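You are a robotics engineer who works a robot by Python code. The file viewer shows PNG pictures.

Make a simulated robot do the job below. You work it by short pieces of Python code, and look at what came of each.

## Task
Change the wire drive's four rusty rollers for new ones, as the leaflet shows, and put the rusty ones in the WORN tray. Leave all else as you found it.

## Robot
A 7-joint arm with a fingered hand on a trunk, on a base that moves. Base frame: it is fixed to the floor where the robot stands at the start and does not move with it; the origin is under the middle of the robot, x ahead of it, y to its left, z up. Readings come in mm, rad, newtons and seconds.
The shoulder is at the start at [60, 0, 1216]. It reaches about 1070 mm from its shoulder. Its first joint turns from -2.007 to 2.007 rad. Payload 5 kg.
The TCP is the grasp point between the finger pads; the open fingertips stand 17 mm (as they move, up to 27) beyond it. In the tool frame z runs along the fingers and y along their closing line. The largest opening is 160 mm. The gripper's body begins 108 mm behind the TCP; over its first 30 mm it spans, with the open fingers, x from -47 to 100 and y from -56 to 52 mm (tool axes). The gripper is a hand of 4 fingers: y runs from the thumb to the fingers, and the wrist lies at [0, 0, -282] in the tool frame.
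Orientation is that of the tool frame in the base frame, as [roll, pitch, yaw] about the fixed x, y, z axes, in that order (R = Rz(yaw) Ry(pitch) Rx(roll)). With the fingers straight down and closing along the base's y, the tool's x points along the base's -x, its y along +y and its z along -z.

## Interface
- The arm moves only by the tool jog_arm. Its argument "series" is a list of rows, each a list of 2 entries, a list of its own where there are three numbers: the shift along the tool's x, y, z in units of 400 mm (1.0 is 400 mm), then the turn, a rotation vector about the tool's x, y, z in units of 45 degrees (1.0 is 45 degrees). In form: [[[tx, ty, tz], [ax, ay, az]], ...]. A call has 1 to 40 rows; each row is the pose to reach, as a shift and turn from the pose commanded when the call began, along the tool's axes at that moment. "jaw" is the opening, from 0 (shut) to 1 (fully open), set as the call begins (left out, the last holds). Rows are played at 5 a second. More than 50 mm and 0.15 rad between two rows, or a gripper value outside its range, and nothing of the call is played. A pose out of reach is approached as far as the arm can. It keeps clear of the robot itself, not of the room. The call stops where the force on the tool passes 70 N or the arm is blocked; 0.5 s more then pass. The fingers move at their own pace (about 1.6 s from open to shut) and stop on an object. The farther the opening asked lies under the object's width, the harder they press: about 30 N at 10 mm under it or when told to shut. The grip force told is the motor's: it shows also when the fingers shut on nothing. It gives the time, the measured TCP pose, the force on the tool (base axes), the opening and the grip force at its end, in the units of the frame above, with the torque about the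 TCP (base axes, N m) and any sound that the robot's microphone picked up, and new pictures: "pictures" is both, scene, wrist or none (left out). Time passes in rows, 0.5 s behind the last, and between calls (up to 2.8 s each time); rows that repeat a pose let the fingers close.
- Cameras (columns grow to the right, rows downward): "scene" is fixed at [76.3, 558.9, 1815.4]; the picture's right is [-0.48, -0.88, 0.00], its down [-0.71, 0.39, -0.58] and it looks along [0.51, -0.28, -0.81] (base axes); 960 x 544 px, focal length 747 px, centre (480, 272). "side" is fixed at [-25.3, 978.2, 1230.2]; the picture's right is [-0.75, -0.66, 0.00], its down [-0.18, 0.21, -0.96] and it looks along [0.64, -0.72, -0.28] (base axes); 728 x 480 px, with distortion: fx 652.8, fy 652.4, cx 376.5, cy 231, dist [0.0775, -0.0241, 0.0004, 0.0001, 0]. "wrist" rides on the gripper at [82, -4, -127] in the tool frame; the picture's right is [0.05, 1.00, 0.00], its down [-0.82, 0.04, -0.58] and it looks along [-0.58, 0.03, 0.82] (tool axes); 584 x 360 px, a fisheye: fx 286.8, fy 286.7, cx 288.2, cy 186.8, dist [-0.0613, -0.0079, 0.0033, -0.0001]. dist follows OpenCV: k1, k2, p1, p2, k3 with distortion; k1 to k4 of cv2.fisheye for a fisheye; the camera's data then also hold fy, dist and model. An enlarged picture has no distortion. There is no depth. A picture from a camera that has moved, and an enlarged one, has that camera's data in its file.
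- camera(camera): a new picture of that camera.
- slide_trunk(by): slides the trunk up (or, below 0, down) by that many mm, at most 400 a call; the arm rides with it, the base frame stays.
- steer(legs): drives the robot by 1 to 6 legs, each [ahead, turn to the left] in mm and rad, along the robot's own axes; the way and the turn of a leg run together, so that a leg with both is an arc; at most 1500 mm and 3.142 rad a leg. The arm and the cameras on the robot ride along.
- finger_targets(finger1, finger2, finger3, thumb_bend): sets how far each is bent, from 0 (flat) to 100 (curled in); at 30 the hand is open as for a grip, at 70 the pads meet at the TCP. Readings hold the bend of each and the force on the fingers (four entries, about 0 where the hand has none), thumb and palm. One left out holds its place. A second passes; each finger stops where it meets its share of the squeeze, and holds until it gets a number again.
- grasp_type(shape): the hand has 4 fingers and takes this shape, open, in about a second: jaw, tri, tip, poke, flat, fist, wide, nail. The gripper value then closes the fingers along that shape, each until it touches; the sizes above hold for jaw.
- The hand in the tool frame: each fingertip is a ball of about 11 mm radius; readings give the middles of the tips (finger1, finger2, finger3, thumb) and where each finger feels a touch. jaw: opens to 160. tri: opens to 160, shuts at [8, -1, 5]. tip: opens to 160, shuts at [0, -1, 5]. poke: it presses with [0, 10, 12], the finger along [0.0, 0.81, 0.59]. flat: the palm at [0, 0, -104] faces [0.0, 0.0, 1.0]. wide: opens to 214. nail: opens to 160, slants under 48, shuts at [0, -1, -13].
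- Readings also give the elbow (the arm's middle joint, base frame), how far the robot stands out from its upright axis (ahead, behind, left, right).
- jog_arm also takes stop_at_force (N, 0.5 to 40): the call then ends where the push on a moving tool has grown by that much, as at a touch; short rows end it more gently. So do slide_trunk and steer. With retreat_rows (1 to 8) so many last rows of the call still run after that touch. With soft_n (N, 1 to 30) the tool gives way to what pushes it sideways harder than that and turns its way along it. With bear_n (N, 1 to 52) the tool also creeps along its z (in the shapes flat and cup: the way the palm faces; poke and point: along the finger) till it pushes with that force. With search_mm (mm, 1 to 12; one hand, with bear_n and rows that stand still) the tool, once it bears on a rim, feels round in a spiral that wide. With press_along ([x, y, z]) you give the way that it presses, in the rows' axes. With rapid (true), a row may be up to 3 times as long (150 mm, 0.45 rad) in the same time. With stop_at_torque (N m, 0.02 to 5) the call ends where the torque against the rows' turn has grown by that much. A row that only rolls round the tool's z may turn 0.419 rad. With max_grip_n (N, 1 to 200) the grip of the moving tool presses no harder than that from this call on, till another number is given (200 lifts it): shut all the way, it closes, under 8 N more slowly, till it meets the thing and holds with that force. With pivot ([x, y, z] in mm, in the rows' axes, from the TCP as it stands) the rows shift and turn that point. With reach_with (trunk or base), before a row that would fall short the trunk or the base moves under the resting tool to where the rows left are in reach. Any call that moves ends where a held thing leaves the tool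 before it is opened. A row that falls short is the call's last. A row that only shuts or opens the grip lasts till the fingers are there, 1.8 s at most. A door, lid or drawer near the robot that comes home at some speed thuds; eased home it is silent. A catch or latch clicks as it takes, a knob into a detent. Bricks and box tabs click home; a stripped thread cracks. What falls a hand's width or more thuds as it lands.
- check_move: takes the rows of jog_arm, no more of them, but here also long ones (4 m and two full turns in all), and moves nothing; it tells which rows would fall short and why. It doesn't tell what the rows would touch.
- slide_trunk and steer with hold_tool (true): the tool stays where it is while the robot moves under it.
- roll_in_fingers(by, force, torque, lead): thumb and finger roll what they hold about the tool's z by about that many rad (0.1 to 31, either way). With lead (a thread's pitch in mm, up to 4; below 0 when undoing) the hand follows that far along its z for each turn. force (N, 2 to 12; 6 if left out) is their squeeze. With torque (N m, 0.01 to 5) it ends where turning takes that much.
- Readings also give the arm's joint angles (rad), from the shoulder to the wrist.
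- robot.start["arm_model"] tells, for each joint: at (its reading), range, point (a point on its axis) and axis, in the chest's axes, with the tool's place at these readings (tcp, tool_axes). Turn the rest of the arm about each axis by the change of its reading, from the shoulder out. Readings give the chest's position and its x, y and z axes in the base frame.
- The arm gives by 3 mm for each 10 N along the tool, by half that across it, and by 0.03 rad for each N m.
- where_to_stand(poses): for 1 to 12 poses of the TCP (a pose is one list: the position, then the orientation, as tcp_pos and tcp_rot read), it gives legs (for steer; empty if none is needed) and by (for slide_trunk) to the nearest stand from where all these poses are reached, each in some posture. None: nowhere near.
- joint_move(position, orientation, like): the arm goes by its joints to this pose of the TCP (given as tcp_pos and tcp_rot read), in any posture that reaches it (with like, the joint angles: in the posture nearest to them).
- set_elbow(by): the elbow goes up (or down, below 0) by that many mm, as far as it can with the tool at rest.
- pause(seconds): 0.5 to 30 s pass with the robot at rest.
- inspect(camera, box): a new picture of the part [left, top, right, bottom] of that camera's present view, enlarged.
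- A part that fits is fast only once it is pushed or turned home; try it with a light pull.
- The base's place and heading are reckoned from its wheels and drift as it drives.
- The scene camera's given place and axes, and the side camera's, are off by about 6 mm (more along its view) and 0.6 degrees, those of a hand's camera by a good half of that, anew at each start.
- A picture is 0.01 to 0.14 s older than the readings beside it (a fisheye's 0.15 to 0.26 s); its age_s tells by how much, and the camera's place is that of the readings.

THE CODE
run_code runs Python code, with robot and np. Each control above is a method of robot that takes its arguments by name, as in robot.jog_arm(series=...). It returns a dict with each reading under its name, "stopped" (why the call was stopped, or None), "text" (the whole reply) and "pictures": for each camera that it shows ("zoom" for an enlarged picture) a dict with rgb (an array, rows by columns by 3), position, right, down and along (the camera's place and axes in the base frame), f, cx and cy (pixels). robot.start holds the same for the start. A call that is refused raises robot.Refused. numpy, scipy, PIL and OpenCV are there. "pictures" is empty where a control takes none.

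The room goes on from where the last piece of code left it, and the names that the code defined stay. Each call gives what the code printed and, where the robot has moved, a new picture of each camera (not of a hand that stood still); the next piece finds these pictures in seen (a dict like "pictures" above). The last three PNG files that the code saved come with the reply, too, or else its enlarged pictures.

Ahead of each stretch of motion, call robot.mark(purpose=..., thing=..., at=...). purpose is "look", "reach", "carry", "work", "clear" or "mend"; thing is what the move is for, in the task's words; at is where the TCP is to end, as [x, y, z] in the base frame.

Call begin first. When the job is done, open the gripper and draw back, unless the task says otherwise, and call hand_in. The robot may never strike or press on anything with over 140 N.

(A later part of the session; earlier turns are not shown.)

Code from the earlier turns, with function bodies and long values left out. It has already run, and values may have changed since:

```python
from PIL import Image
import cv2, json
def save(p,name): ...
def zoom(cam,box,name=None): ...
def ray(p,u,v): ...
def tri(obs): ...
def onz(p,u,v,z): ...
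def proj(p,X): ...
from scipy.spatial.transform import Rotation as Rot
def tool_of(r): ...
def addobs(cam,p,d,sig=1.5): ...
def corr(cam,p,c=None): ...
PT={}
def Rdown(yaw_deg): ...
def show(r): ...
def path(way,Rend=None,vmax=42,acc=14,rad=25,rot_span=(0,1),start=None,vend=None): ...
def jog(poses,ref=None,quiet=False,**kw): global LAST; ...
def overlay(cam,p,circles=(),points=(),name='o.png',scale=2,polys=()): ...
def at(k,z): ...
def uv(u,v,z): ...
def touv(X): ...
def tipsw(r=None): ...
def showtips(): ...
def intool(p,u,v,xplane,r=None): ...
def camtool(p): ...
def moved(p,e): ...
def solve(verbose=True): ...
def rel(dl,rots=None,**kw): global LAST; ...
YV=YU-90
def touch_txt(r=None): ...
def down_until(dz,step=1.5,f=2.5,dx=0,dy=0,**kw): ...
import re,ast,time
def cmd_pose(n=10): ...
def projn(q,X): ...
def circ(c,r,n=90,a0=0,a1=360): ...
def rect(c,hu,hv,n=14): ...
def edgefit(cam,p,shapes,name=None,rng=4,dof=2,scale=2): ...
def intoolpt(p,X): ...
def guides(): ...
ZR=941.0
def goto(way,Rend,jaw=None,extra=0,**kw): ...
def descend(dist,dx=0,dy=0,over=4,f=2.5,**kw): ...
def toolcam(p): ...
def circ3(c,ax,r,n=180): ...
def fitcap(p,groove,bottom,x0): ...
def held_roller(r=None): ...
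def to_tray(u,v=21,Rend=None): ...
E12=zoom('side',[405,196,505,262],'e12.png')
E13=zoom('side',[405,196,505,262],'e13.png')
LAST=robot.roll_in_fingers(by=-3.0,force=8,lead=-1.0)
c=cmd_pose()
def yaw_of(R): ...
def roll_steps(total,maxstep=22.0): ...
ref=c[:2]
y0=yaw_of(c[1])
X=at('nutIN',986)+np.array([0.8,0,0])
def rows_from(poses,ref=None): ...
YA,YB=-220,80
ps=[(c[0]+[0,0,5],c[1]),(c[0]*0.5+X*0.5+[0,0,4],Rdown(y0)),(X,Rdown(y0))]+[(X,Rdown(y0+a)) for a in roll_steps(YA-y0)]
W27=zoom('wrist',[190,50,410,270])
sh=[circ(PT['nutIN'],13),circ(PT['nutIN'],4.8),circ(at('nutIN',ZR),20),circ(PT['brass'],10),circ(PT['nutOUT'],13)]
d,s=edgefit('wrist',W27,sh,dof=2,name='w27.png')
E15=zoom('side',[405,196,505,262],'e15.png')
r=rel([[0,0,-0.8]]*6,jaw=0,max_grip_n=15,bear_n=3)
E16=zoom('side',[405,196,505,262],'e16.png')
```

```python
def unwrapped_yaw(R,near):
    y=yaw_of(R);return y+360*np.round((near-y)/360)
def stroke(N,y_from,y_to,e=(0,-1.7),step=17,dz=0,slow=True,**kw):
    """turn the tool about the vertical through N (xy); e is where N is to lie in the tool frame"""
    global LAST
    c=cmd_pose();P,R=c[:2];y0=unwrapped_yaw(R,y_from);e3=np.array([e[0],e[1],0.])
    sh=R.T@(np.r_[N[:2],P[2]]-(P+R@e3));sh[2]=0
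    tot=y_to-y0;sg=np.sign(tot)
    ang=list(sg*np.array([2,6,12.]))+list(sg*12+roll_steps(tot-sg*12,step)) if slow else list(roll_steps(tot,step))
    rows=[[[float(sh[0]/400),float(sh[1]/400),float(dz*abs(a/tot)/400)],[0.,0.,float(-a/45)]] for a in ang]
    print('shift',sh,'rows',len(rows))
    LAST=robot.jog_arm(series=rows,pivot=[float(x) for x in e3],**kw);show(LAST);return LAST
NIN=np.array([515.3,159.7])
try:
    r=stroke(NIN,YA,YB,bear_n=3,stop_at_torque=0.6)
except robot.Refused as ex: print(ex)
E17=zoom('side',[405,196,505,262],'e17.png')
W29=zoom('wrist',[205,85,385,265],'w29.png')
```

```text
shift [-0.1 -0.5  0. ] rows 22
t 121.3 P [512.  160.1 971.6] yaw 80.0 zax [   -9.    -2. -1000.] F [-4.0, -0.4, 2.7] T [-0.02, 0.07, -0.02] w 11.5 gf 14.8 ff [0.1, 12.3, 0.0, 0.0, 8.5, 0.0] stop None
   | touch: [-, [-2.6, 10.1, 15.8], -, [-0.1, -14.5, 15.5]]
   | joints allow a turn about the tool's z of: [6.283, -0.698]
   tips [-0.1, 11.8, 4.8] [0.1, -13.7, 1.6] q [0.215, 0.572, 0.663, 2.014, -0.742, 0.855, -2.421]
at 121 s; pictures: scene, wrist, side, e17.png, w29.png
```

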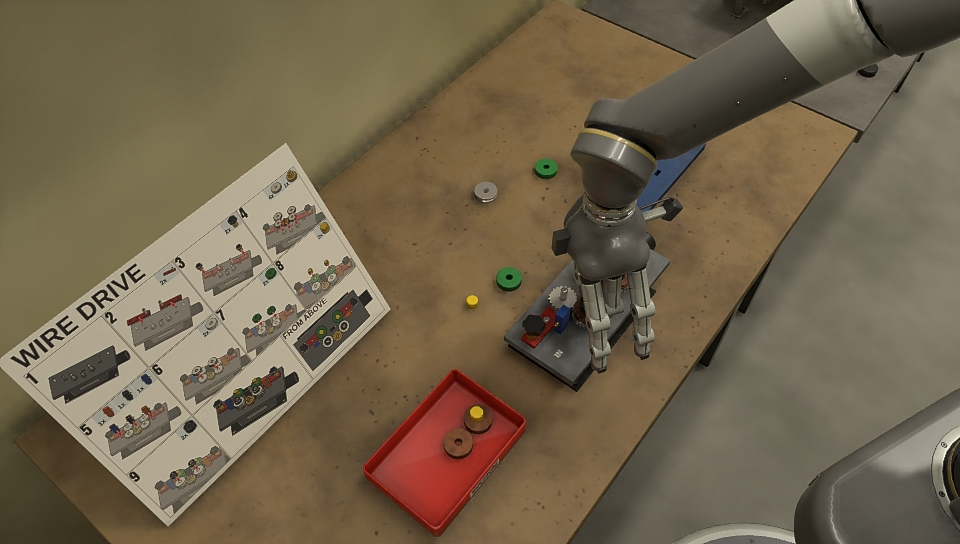

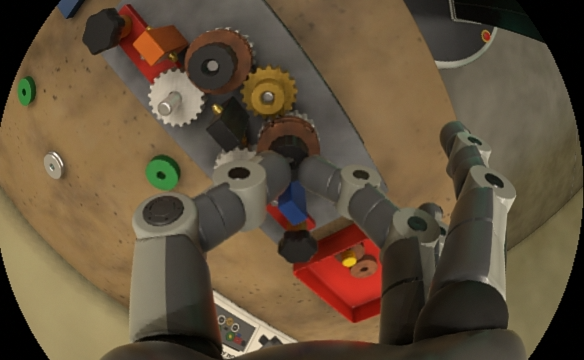

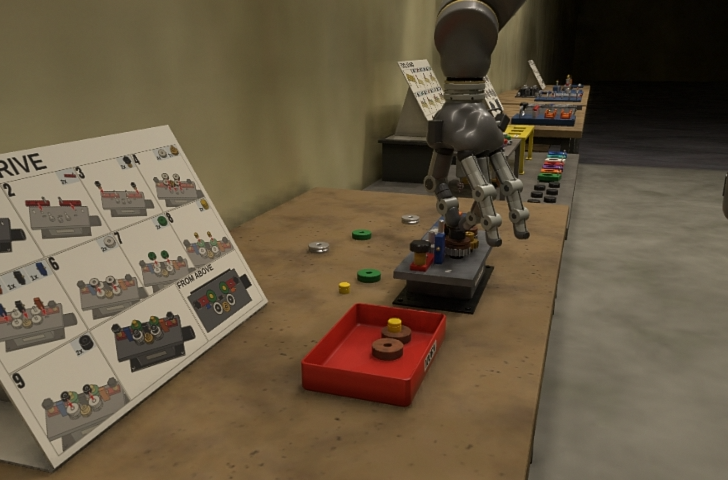

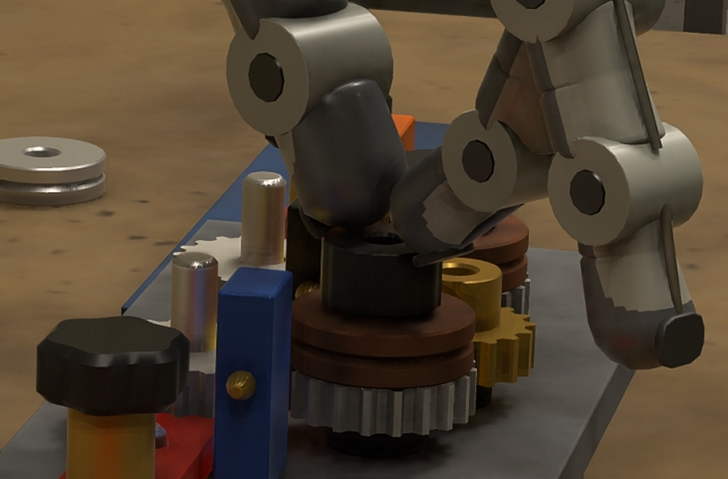

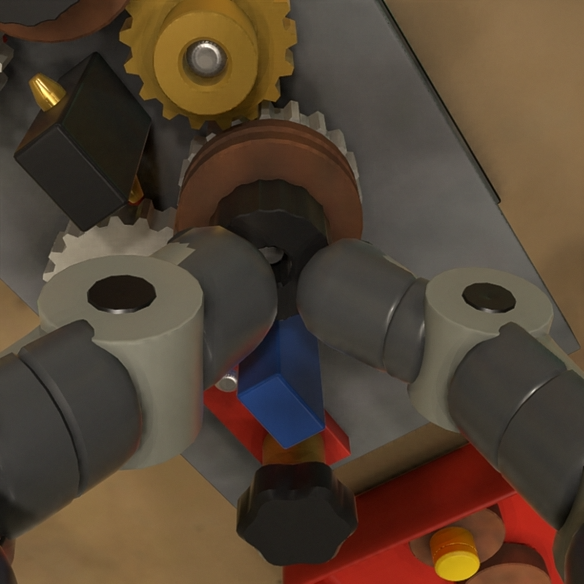

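```python
def crop(p,b,s=4,g=2.2):
    a=np.asarray(p['rgb'])[b[1]:b[3],b[0]:b[2]].astype(float);a=np.clip(255*(a/255)**0.6*1.2,0,255).astype(np.uint8)
    return cv2.resize(a,None,fx=s,fy=s,interpolation=cv2.INTER_CUBIC)
b=(300,215,470,345)
Image.fromarray(np.vstack([np.hstack([crop(E13,b),crop(E15,b)]),np.hstack([crop(E16,b),crop(E17,b)])])).save('cmp.png')
for p in(E12,E13,E15,E16,E17):
    a=np.asarray(p['rgb']).astype(float)[305:335,365:395,0].mean(1);print(np.round(a).astype(int))
```

```text
[12 12 12 12 12 11 10 10  9  8  7  7  6  6  5  5  5  7 14 21 23 25 28 32 37 40 43 44 45 46]
[12 12 12 12 11 11 10 10 10  8  7  6  6  5  5  5  5  7 14 22 24 26 29 33 36 39 42 44 45 45]
[12 12 12 12 11 11 10 10  9  8  6  6  6  5  5  4  6 13 19 22 24 27 33 39 44 46 49 52 52 53]
[13 13 12 12 11 11 10  9  9  8  6  6  6  5  5  4  6 13 20 22 24 27 32 39 44 47 51 53 54 55]
[12 12 11 11 11 10  9  9  9  7  7  5  5  9 10 11 13 14 17 18 20 23 25 28 31 33 36 37 38 39]
at 121 s; pictures: cmp.png
```

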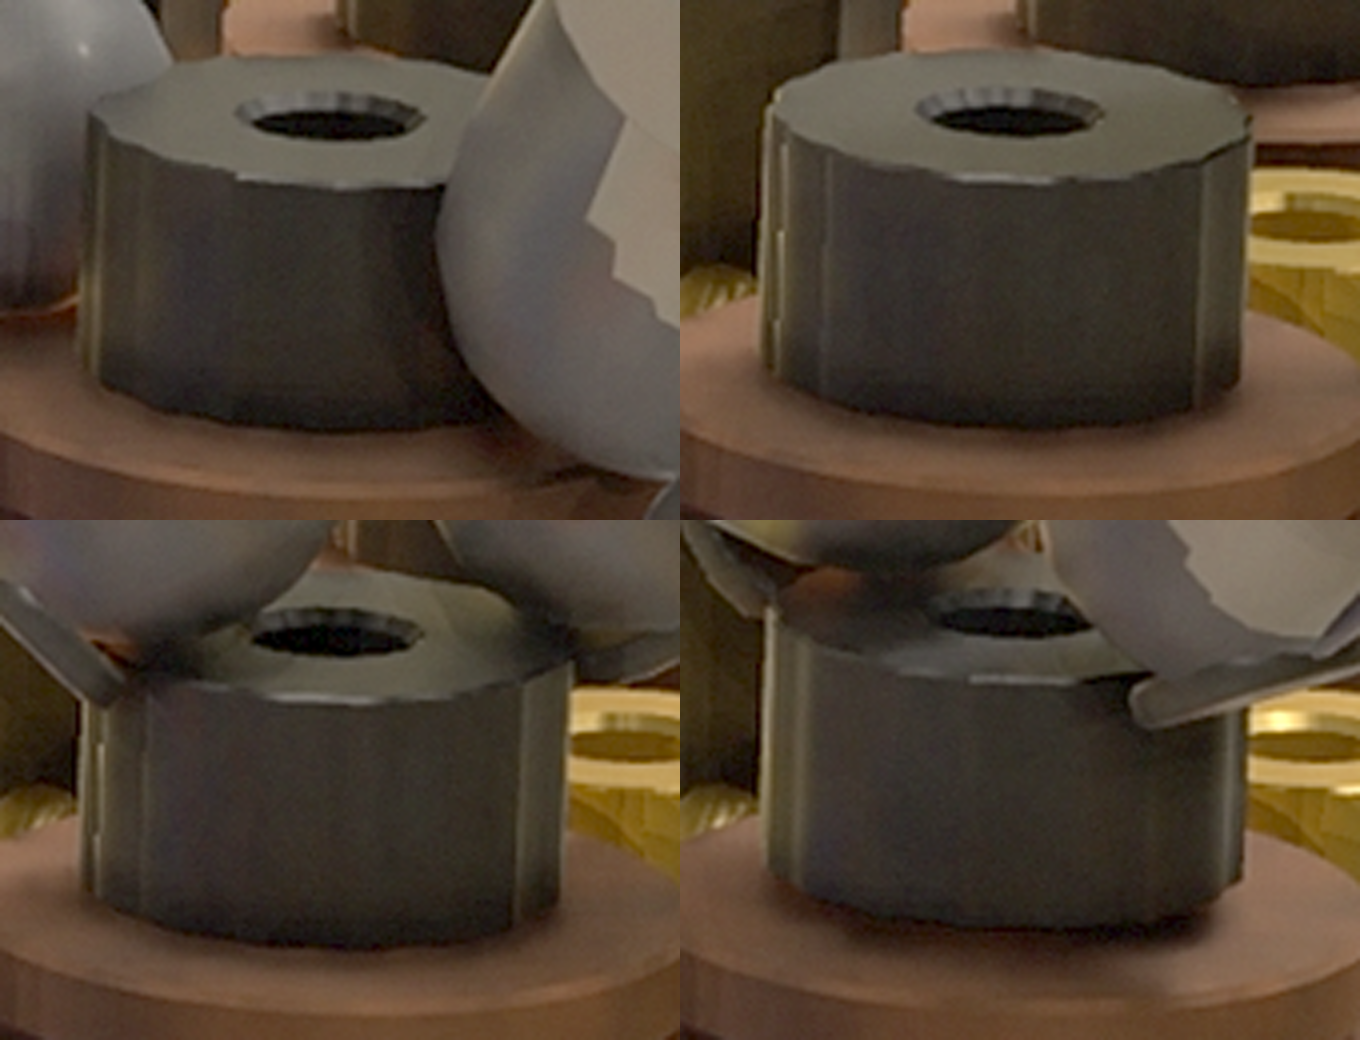

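```python
YA,YB=-270,90
def turn_rows(N,y_from,y_to,e,step,lead_in,lift=0):
    c=cmd_pose(8);P,R=c[:2];y0=unwrapped_yaw(R,y_from);e3=np.array([e[0],e[1],0.])
    sh=R.T@(np.r_[N[:2],P[2]]-(P+R@e3));sh[2]=0
    tot=y_to-y0;mk=lambda s,z,a:[[float(s[0]/400),float(s[1]/400),float(z/400)],[0.,0.,float(-a/45)]]
    rows=[mk(sh*0,0,0)]*lead_in+[mk(sh,-lift,np.sign(tot)*3)]+[mk(sh,-lift,np.sign(tot)*3+a) for a in roll_steps(tot-np.sign(tot)*3,step)]
    if lift: rows[-1]=mk(sh,0,tot)
    return rows,[float(x) for x in e3]
def brief(r):
    P,R=tool_of(r);print('  t',r['time_s'],P,'yaw %.0f'%yaw_of(R),'F',r['contact_force'],'Tz',r['ft_torque'][2],'w',r['width'],'tips',r['fingertips'][1],r['fingertips'][3],touch_txt(r),[l for l in r['text'].split('\n') if l.startswith('heard')],r['stopped'])
def rewind(N,y_from,y_to,e=(0,-1.7),lift=2.0):
    global LAST
    rows,pv=turn_rows(N,y_from,y_to,e,23,1,lift);LAST=robot.jog_arm(series=rows,pivot=pv,jaw=17/160);brief(LAST);return LAST
def gripturn(N,y_from,y_to,e=(0,-1.7),step=20,bear=3,grip=15,**kw):
    global LAST
    rows,pv=turn_rows(N,y_from,y_to,e,step,3);LAST=robot.jog_arm(series=rows,pivot=pv,jaw=0,max_grip_n=grip,bear_n=bear,**kw);brief(LAST);return LAST
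NB=[405,196,505,262];SHOTS=[]
rewind(NIN,80,YA)
SHOTS.append(zoom('side',NB))
gripturn(NIN,YA,YB,stop_at_torque=0.6)
SHOTS.append(zoom('side',NB))
b=(290,190,480,345)
Image.fromarray(np.hstack([crop(p,b,3) for p in SHOTS[-2:]])).save('cmp.png')
```

```text
t 126.8 [514.6 160.2 970.3] yaw 89 F [0.8, 0.3, 1.0] Tz 0.0 w 17.2 tips [-0.2, 19.0, 6.3] [0.4, -20.1, 3.9] ['touch: [-, -, -, [-1.4, -13.8, 12.4]]'] [] None
  t 133.5 [511.9 160.5 973.1] yaw 90 F [-2.9, 0.6, 3.8] Tz -0.06 w 11.5 tips [1.1, 13.2, 5.1] [0.0, -14.0, 2.0] ['touch: [-, [0.7, 10.0, 15.3], -, [0.8, -15.6, 16.2]]'] [] None
at 133 s; pictures: scene, wrist, side, cmp.png
```

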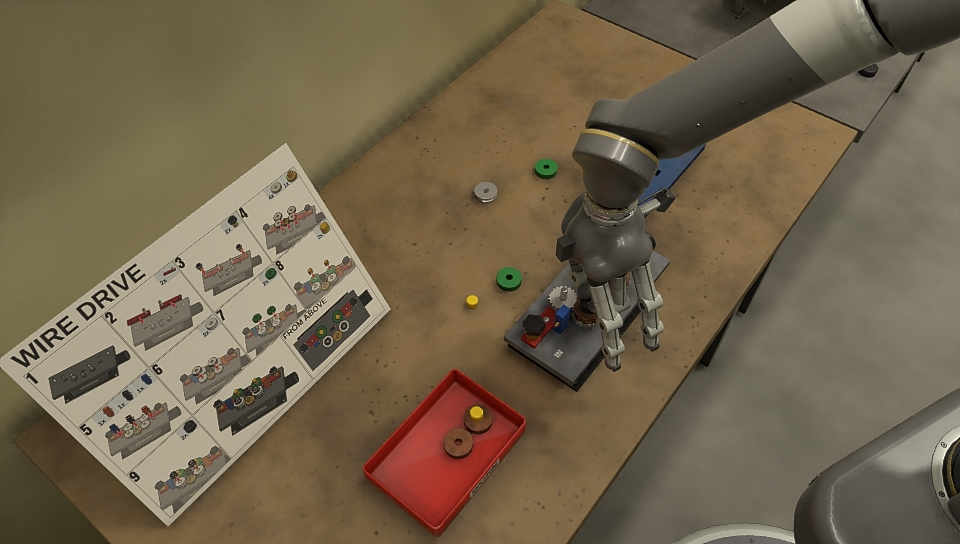

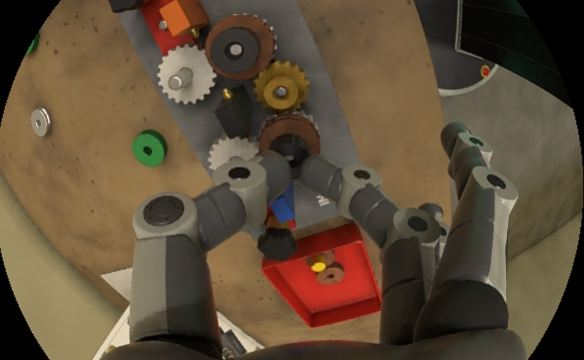

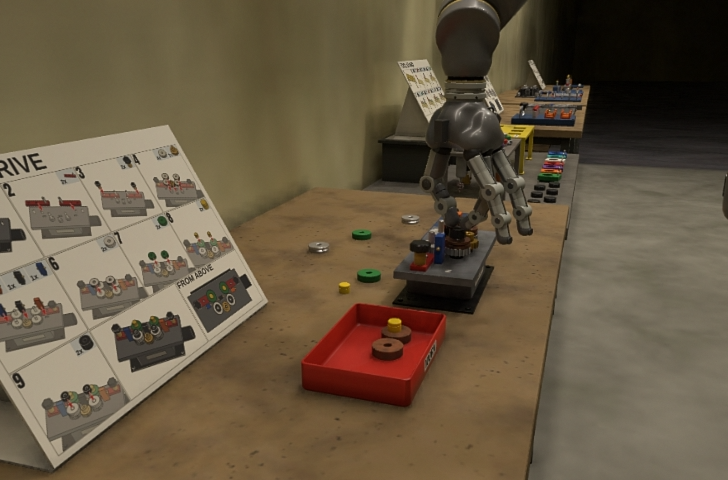

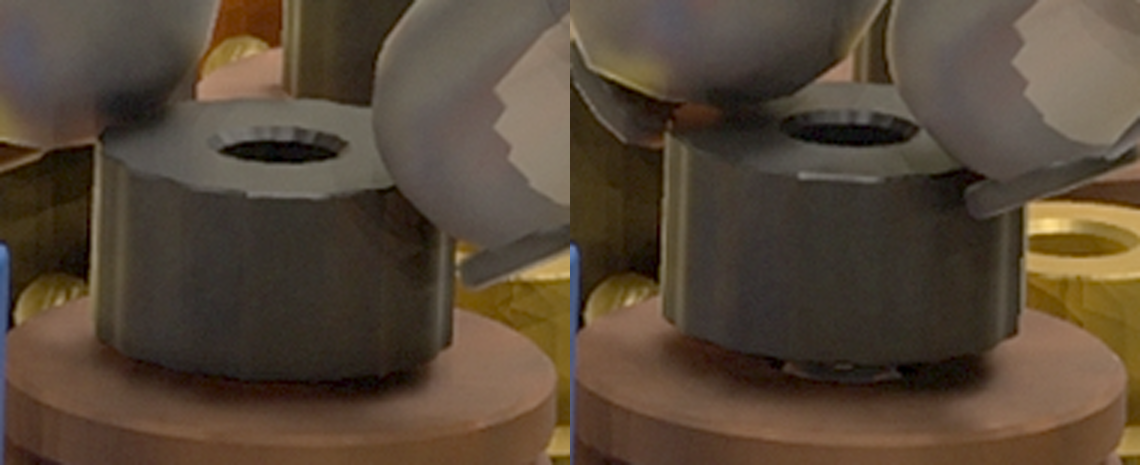

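```python
EE=(0,-2.2);NIN=np.array([514.8,159.9])
def mean_force(r):
    m=re.search(r'mean force: (\[.*?\])',r['text']);return np.array(ast.literal_eval(m.group(1))) if m else np.array(r['contact_force'])
def pulltest(dz=4.0):
    r=rel([[0,0,-dz/2],[0,0,-dz],[0,0,-dz]],quiet=True);brief(r);F=mean_force(r);print('  pull',F);return F[2]
def rewind(N,y_from,y_to,e=EE,down=3.5):
    global LAST
    rows,pv=turn_rows(N,y_from,y_to,e,23,1,0)
    rows[-2][0][2]=down/800;rows[-1][0][2]=down/400
    a=[r[1][2]*45 for r in rows]
    if abs(a[-2]-a[-3])>8.3: rows[-2][0][2]=0
    LAST=robot.jog_arm(series=rows,pivot=pv,jaw=17/160);brief(LAST);return LAST
def unscrew(N,n):
    for i in range(n):
        f=pulltest();SHOTS.append(zoom('side',NB))
        if f>-1.2: print('free?');return True
        rewind(N,YB,YA);r=gripturn(N,YA,YB,e=EE,stop_at_torque=0.6)
        if r['stopped'] or r['finger forces'][1]<5: print('check');return False
    return False
n0=len(SHOTS);free=unscrew(NIN,2);SHOTS.append(zoom('side',NB))
b=(290,170,480,345)
Image.fromarray(np.hstack([crop(p,b,2) for p in SHOTS[n0:]])).save('cmp.png')
```

```text
t 134.1 [511.9 160.5 973.2] yaw 90 F [-2.1, 2.0, -4.5] Tz 0.0 w 11.4 tips [1.1, 13.2, 5.1] [0.0, -14.0, 2.0] ['touch: [-, [0.5, 9.8, 16.8], -, [0.1, -15.9, 16.9]]'] [] None
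  pull [-2.1  2.  -4.5]
  t 139.4 [511.9 160.6 971.8] yaw 90 F [0.0, -0.2, 0.5] Tz 0.0 w 17.1 tips [0.3, 19.3, 6.0] [0.0, -21.3, 4.4] ['touch: [-, -, -, [0.0, -13.8, 14.3]]'] [] None
  t 146.6 [511.9 160.1 975.6] yaw 91 F [-4.4, 1.6, 3.1] Tz 0.0 w 9.7 tips [0.5, 11.8, 5.0] [-0.1, -14.9, 1.4] ['touch: [-, [0.3, 9.9, 17.7], -, [1.1, -16.4, 17.1]]'] [] None
  t 147.2 [511.8 160.1 975.8] yaw 90 F [-1.8, 1.4, -5.3] Tz -0.01 w 9.4 tips [0.5, 11.8, 5.0] [0.2, -15.2, 2.3] ['touch: [-, [0.7, 9.5, 17.8], -, [1.0, -16.6, 16.9]]'] [] None
  pull [-1.8  1.4 -5.3]
  t 152.5 [513.5 161.2 974.8] yaw 90 F [0.5, 0.2, 0.2] Tz 0.0 w 17.8 tips [0.5, 19.5, 5.6] [-0.5, -20.9, 3.7] ['touch: [-, -, -, [0.1, -15.1, 14.4]]'] [] None
  t 159.4 [512.  161.4 976.4] yaw 90 F [-2.3, 0.0, 3.3] Tz 0.01 w 10.8 tips [-0.2, 11.4, 4.7] [0.0, -14.4, 1.9] ['touch: [-, [1.4, 8.4, 16.1], -, [1.2, -17.0, 16.4]]'] [] None
at 159 s; pictures: scene, wrist, side, cmp.png
```

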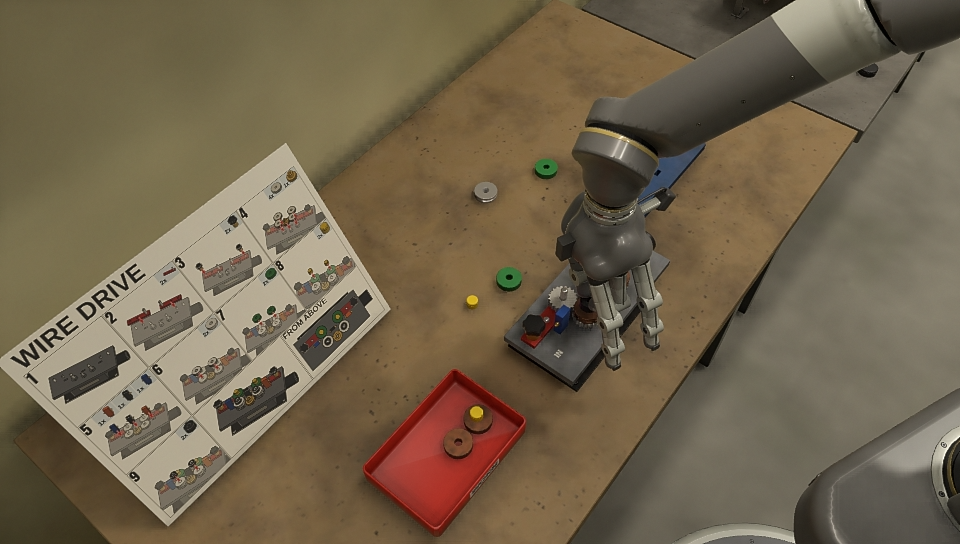

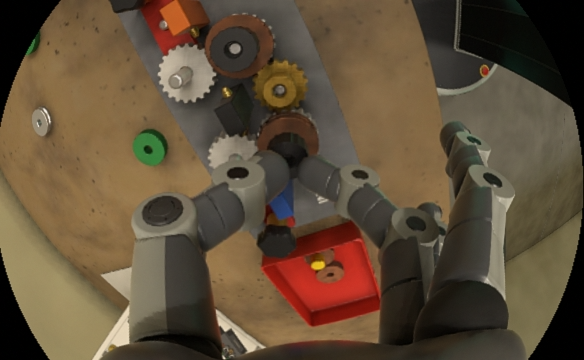

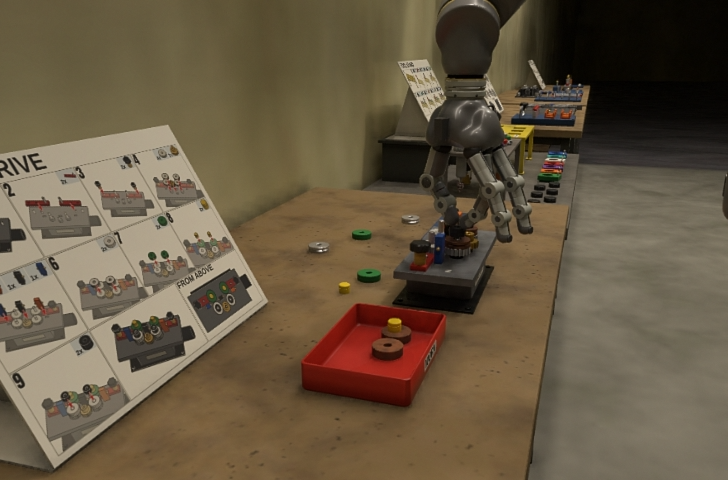

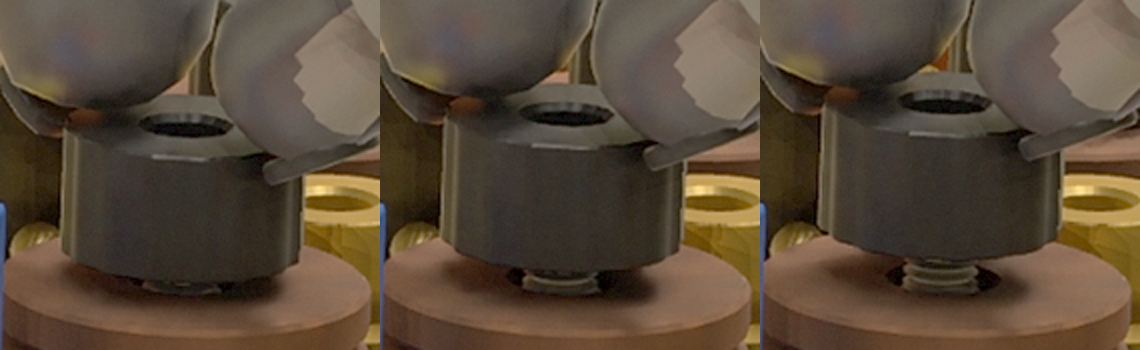

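```python
def unscrew(N,n):
    for i in range(n):
        f=pulltest(3.3);SHOTS.append(zoom('side',NB))
        if f>-1.2: print('free?');return True
        rewind(N,YB,YA,down=2.8);r=gripturn(N,YA,YB,e=EE,stop_at_torque=0.6)
        if r['stopped'] or r['finger forces'][1]<5: print('check');return False
    return False
n0=len(SHOTS);free=unscrew(NIN,2);SHOTS.append(zoom('side',NB))
b=(290,160,480,345)
Image.fromarray(np.hstack([crop(p,b,2) for p in SHOTS[n0:]])).save('cmp.png')
```

```text
t 160.1 [512.5 160.9 978. ] yaw 90 F [-3.8, 0.2, -0.9] Tz 0.02 w 10.7 tips [-0.2, 11.4, 4.7] [0.0, -14.4, 1.9] ['touch: [-, [0.8, 9.4, 17.4], -, [1.4, -16.5, 16.6]]'] [] None
  pull [-3.8  0.2 -0.9]
free?
at 160 s; pictures: scene, wrist, side, cmp.png
```

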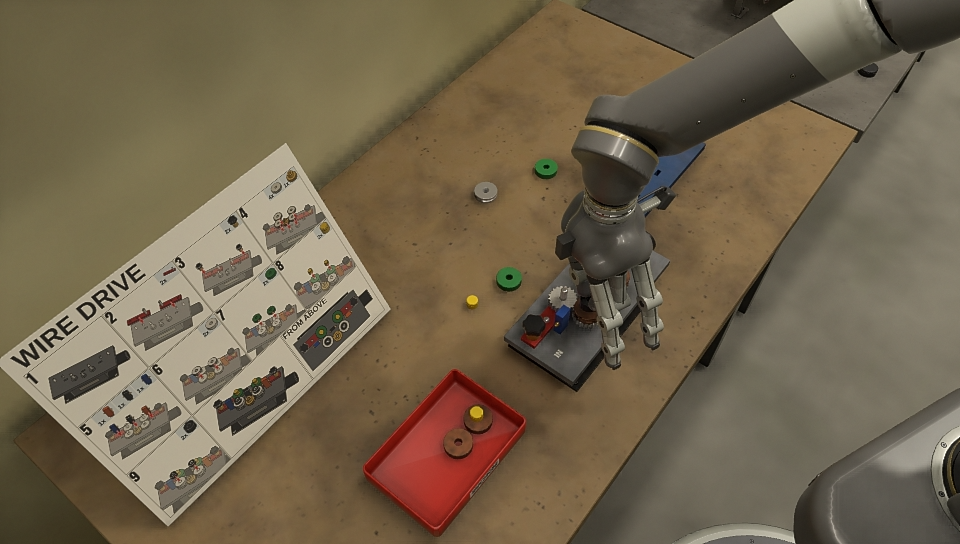

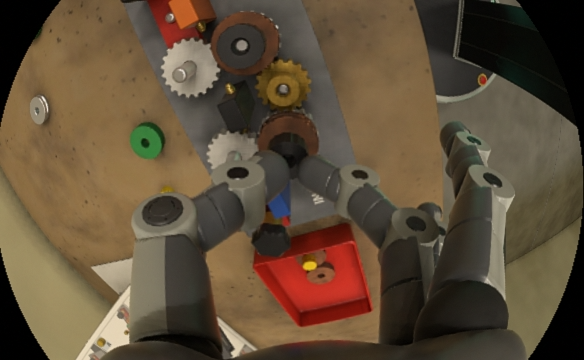

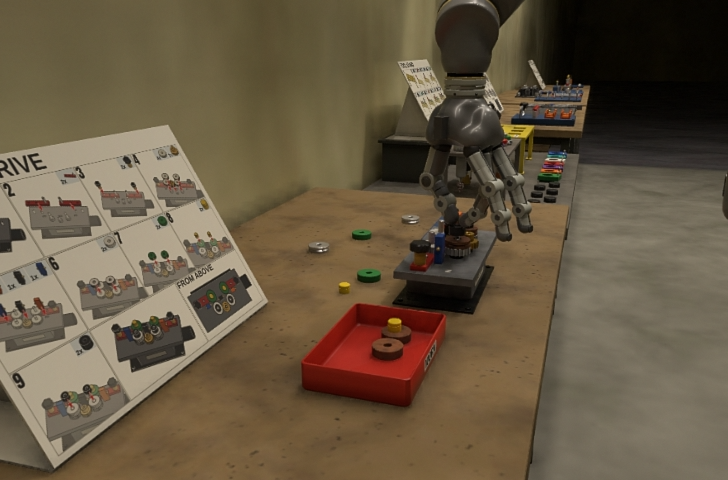

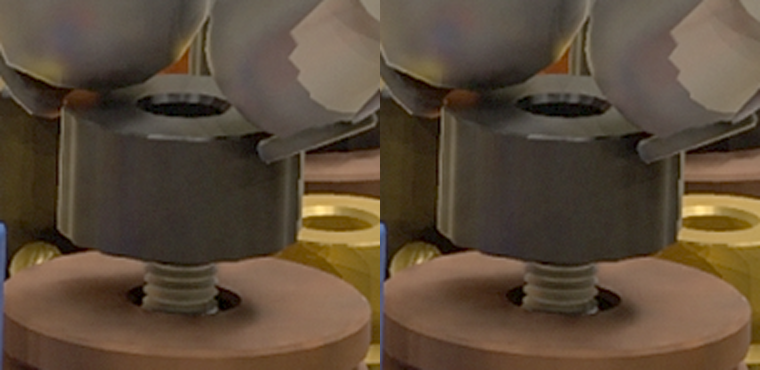

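```python
def goyaw(way,y_from,y_to,jaw=None,rot_span=(0.1,0.9),vmax=40,acc=10,rad=30,extra=0,max_rot=8.2,**jk):
    """move along the way while the yaw goes from y_from to y_to (unwrapped degrees), hand vertical"""
    c=cmd_pose();ref=c[:2];y0=unwrapped_yaw(c[1],y_from);tot=y_to-y0
    tilt=Rot.from_matrix(c[1]@Rdown(y0).T).as_rotvec()
    W=[c[0]]+[np.array(w,float) for w in way];pts_=[W[0]]
    for i in range(1,len(W)-1):
        a,b,c_=W[i-1],W[i],W[i+1];r=min(rad,np.linalg.norm(b-a)/2,np.linalg.norm(c_-b)/2)
        p0=b+(a-b)/np.linalg.norm(a-b)*r;p1=b+(c_-b)/np.linalg.norm(c_-b)*r
        for t in np.linspace(0,1,9): pts_.append((1-t)**2*p0+2*t*(1-t)*b+t*t*p1)
    pts_.append(W[-1]);pts_=np.array(pts_)
    s=np.r_[0,np.cumsum(np.linalg.norm(np.diff(pts_,axis=0),axis=1)+1e-9)];L=s[-1]
    g=np.linspace(0,L,600);ds=g[1]
    lim=np.full(600,float(vmax));inrot=(g>=rot_span[0]*L-ds)&(g<=rot_span[1]*L+ds)
    if abs(tot)>0.1: lim[inrot]=min(vmax,max_rot*L*(rot_span[1]-rot_span[0])/abs(tot))
    v=lim.copy();v[0]=0;v[-1]=0
    for i in range(1,600): v[i]=min(v[i],np.sqrt(v[i-1]**2+2*acc*ds))
    for i in range(598,-1,-1): v[i]=min(v[i],np.sqrt(v[i+1]**2+2*acc*ds))
    t=np.r_[0,np.cumsum(2*ds/(v[1:]+v[:-1]))];n=int(np.ceil(t[-1]));ps=[]
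    for tt in np.linspace(0,t[-1],n+1)[1:]:
        d=np.interp(tt,t,g);fr=np.clip((d/L-rot_span[0])/(rot_span[1]-rot_span[0]),0,1)
        ps.append((np.array([np.interp(d,s,pts_[:,k]) for k in range(3)]),Rot.from_rotvec(tilt*(1-fr)).as_matrix()@Rdown(y0+tot*fr)))
    ps+=[ps[-1]]*extra
    txt=robot.check_move(series=rows_from(ps,ref))['text'];assert 'every row is in reach' in txt,txt
    if jaw is not None: jk['jaw']=jaw
    print('rows',len(ps));return jog(ps,ref,**jk)
def holding(lo,hi,r=None):
    r=r or LAST;t=r['fingertips'];g=t[1][1]-t[3][1]
    return lo<g<hi and r['finger forces'][1]>3 and r['finger forces'][4]>3
PARK_NIN=uv(50,138,0)
robot.mark(purpose='carry',thing='black nut (IN), to wait on the table',at=list(PARK_NIN+[0,0,880]))
rel([[0,1,-3],[0,1.3,-7],[0,1.3,-12]],stop_at_force=8,quiet=True);brief(LAST)
assert holding(22,30) and not LAST['stopped']
P,_=tool_of(LAST)
goyaw([[P[0],P[1],1008],PARK_NIN+[0,0,1005],PARK_NIN+[0,0,886]],90,YV,rot_span=(0.02,0.7))
assert holding(22,30)
down_until(11,f=2.0,quiet=True);brief(LAST)
robot.mark(purpose='clear',thing='black nut (IN)',at=list(PARK_NIN+[0,0,920]))
rel([[0,0,0],[0,0,-1.5]],jaw=17/160,quiet=True);brief(LAST)
W30=zoom('wrist',[205,85,385,265],'w30.png')
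```

```text
t 161.2 [511.6 161.5 990.1] yaw 90 F [-1.0, 0.1, 0.1] Tz 0.02 w 10.3 tips [-0.4, 11.2, 4.6] [-0.6, -15.9, 3.4] ['touch: [-, [1.5, 9.6, 15.8], -, [0.4, -17.0, 16.9]]'] [] None
rows 26
t 166.8 P [695.9 143.3 886.7] yaw -66.7 zax [    2.     2. -1000.] F [0.1, 0.1, 0.0] T [0.02, -0.04, 0.0] w 10.3 gf 15.0 ff [0.0, 9.8, 0.0, 0.0, 9.7, 0.0] stop None
   | touch: [-, [1.1, 8.3, 15.8], -, [0.8, -16.5, 17.6]]
   | joints allow a turn about the tool's z of: [4.538, -2.967]
   tips [-0.4, 11.2, 4.6] [-0.6, -15.9, 3.4] q [-0.152, 0.951, 0.11, 1.381, -0.372, 0.953, -0.361]
  t 168.7 [694.2 143.3 880. ] yaw -67 F [1.1, 0.4, 1.4] Tz 0.02 w 10.3 tips [-0.4, 11.2, 4.6] [-0.6, -15.9, 3.4] ['touch: [-, [0.7, 7.7, 15.3], -, [0.5, -16.7, 16.3]]'] [] stopped in row 7: the force on the tool changed by as much as was asked; the commanded pose now lies on the row's line, as far along as the tool got
  t 170.0 [694.3 143.9 880.3] yaw -67 F [0.9, -0.3, 0.9] Tz -0.01 w 17.8 tips [0.2, 19.2, 5.8] [-0.3, -22.9, 3.5] ['touch: [-, -, -, [0.3, -22.7, 17.3]]'] [] None
at 170 s; pictures: scene, wrist, side, w30.png
```

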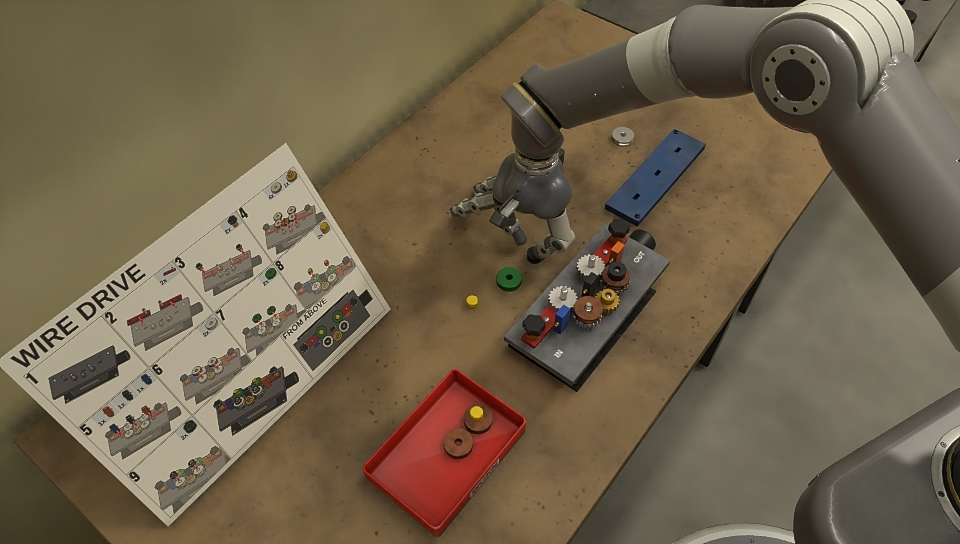

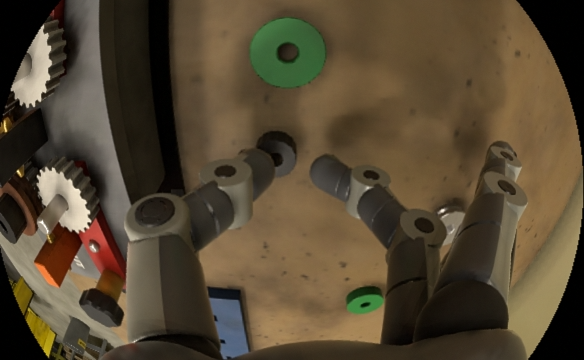

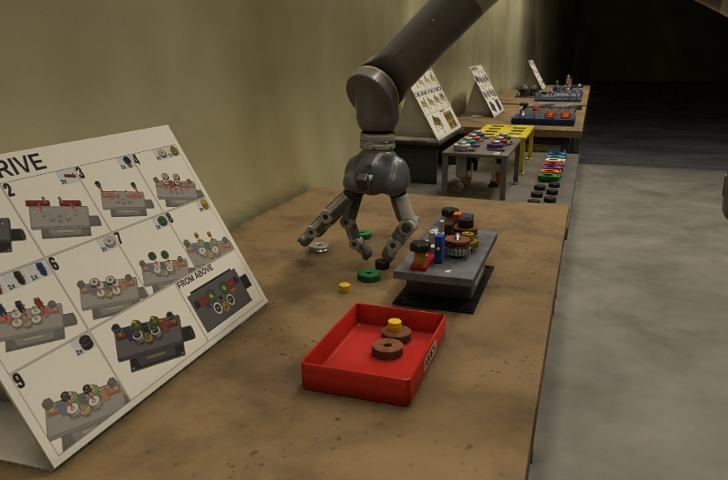

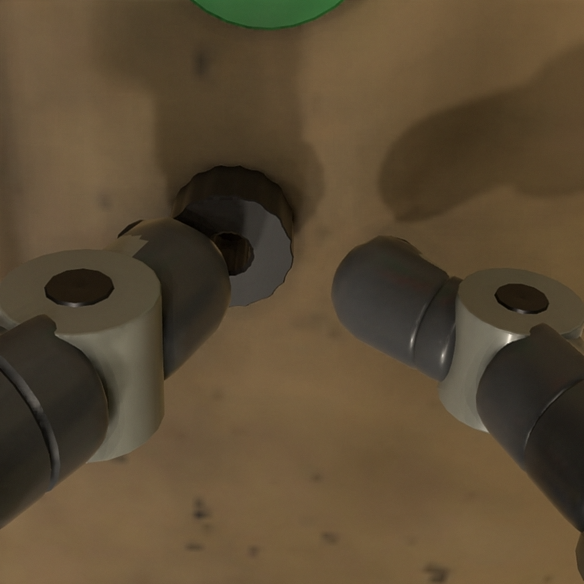

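```python
NOUT=PT['nutOUT'][:2]+(NIN-PT['nutIN'][:2])
P,_=tool_of(LAST);X=np.r_[NOUT,984]-Rdown(YA)@np.array([0,-1.2,0])
robot.mark(purpose='reach',thing='black nut on the OUT roller',at=list(np.r_[NOUT,971]))
goyaw([[P[0],P[1],1003],[X[0],X[1],1000],X],YV,YA,rot_span=(0.27,0.98),jaw=16/160)
W31=zoom('wrist',[190,50,410,270])
sh=[circ(PT['nutOUT'],13),circ(PT['nutOUT'],4.8),circ(at('nutOUT',ZR),20),circ(PT['brass'],10)]
d,s=edgefit('wrist',W31,sh,dof=2,name='w31.png');print(d,s,intoolpt(W31,PT['nutOUT']+d),'cmd',cmd_pose()[0],X)
NB=[415,190,515,256];SHOTS=[zoom('side',NB,'e18.png')]
```

```text
rows 31
t 176.8 P [540.9  94.5 984. ] yaw 90.0 zax [   -3.     2. -1000.] F [0.5, -0.1, -0.5] T [0.02, -0.04, -0.02] w 15.2 gf 0.1 ff [0.1, 0.0, 0.1, 0.0, 0.0, 0.0] stop None
   | joints allow a turn about the tool's z of: [1.571, -6.283]
   tips [-0.3, 18.0, 6.0] [-0.6, -20.9, 3.8] q [-0.82, 0.606, -0.77, 1.979, 0.346, 0.93, 2.606]
[0.5 0.6 0. ] 0.6166749607264518 [ 0.6 -0.9 28.8] cmd [541.8  93.6 984.2] [542.   93.6 984. ]
at 177 s; pictures: scene, wrist, side, w31.png, e18.png
```

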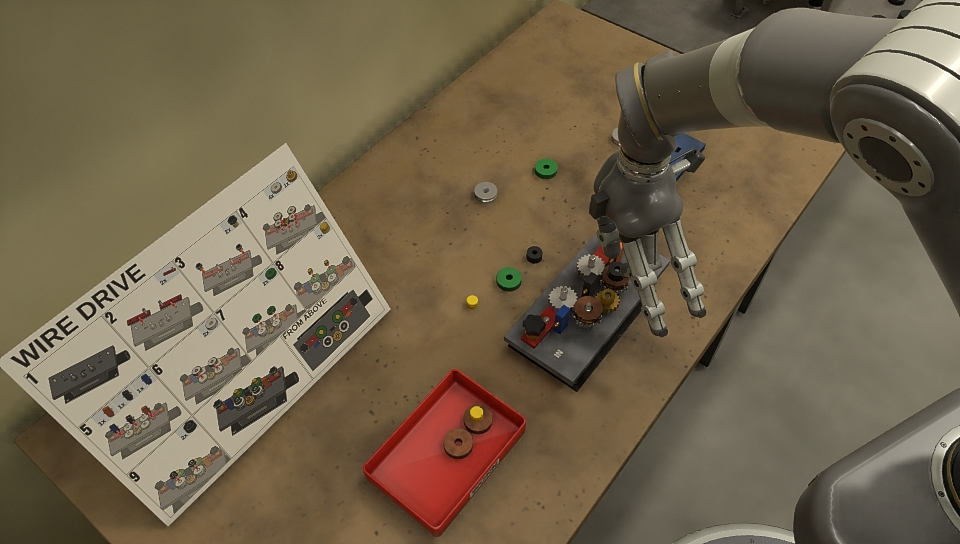

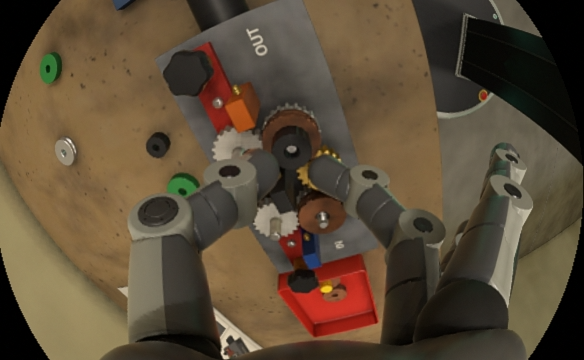

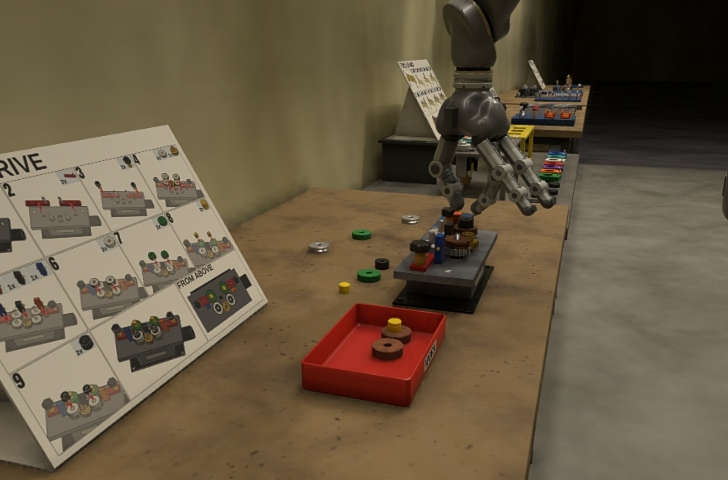

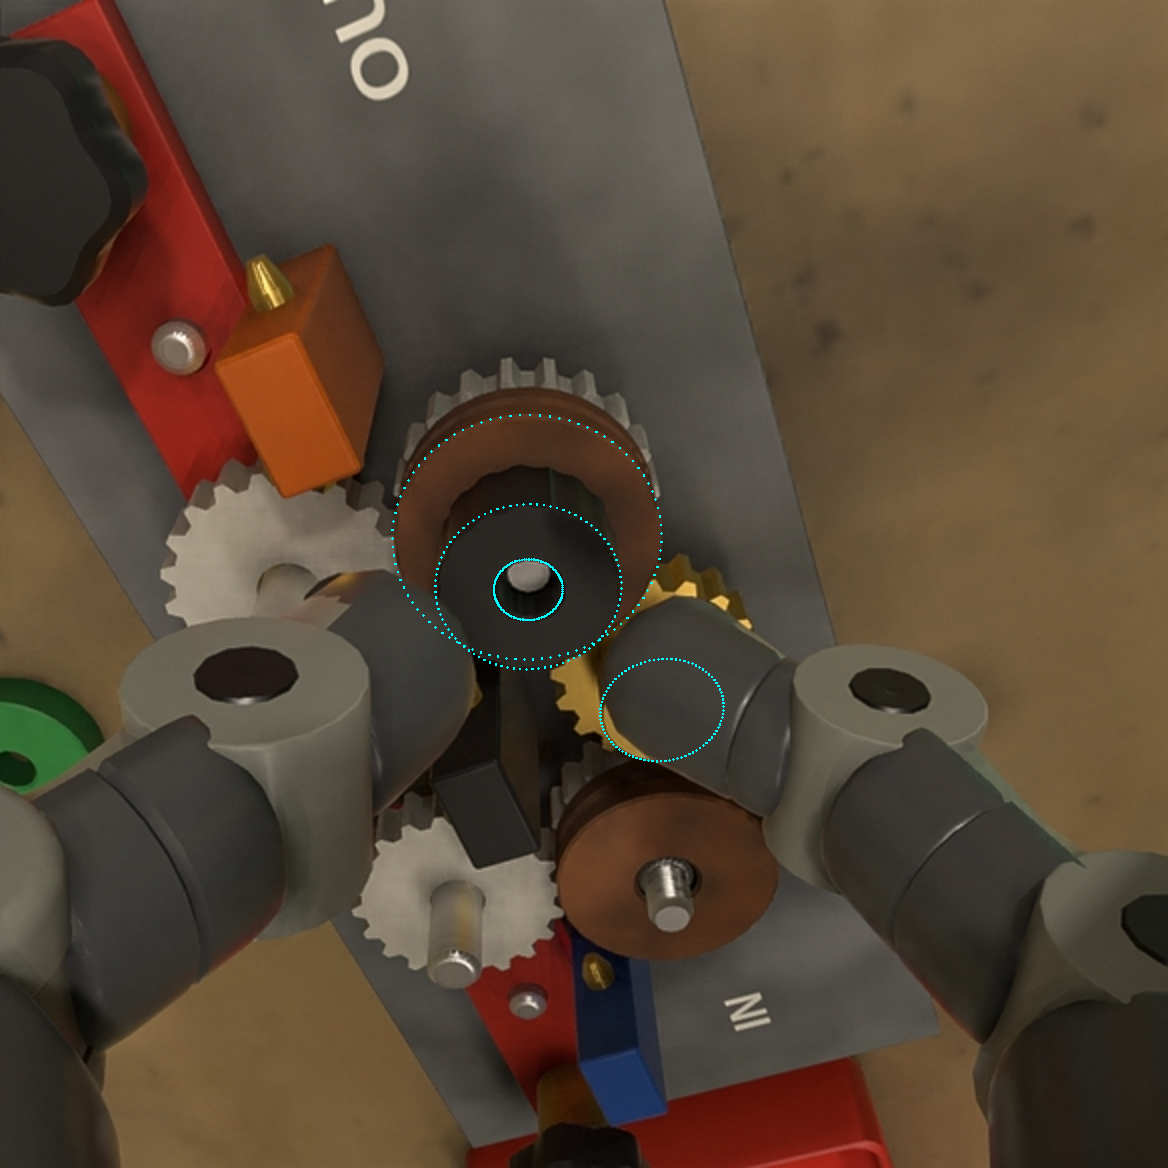

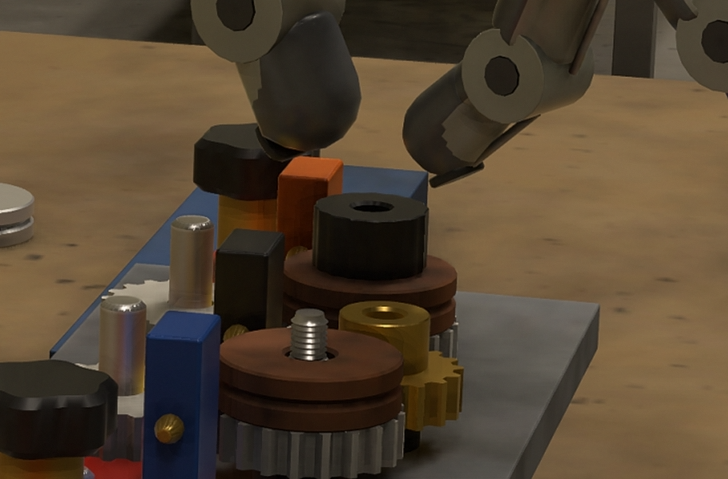

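```python
NOUT=np.array([542.9,94.2])
descend(13,dx=0.5,dy=0,over=5,f=2.0,quiet=True);brief(LAST)
robot.mark(purpose='work',thing='unscrew the black nut on the OUT roller',at=list(np.r_[NOUT,977]))
r=rel([[0,0,-0.8]]*3,jaw=0,max_grip_n=18,bear_n=3,quiet=True);brief(r)
assert holding(22,30)
r=stroke(NOUT,YA,YB,e=EE,step=20,bear_n=3,stop_at_torque=0.2)
SHOTS.append(zoom('side',NB))
b=(280,150,470,320)
Image.fromarray(np.hstack([crop(p,b,3) for p in SHOTS[-2:]])).save('cmp.png')
```

```text
t 178.8 [543.   94.2 970.4] yaw 90 F [0.1, -0.5, 1.8] Tz 0.0 w 15.3 tips [-0.3, 18.0, 6.0] [-0.5, -19.7, 4.1] ['touch: [-, [-1.0, 11.9, 13.2], -, [1.0, -13.9, 13.8]]'] [] stopped in row 8: the force on the tool changed by as much as was asked; the commanded pose now lies on the row's line, as far along as the tool got
  t 180.3 [541.3  92.8 970.3] yaw 90 F [-2.9, -0.1, 3.2] Tz 0.04 w 12.7 tips [-0.8, 13.6, 4.9] [-0.9, -13.6, 2.0] ['touch: [-, [-1.6, 10.8, 15.8], -, [1.2, -14.6, 16.2]]'] [] None
shift [-0.7  1.5  0. ] rows 23
t 187.0 P [539.6  92.  971.6] yaw 89.9 zax [   -0.    -3. -1000.] F [-1.7, -0.8, 3.3] T [-0.02, -0.02, -0.14] w 11.9 gf 17.6 ff [0.0, 12.9, 0.0, 0.0, 13.1, 0.0] stop None
   | touch: [-, [-0.8, 9.5, 16.7], -, [0.7, -16.6, 15.7]]
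   | joints allow a turn about the tool's z of: [6.283, -0.349]
   tips [0.5, 13.0, 5.1] [-0.9, -13.6, 2.0] q [0.384, 0.604, 0.702, 1.988, -0.801, 0.88, -2.712]
at 187 s; pictures: scene, wrist, side, cmp.png
```

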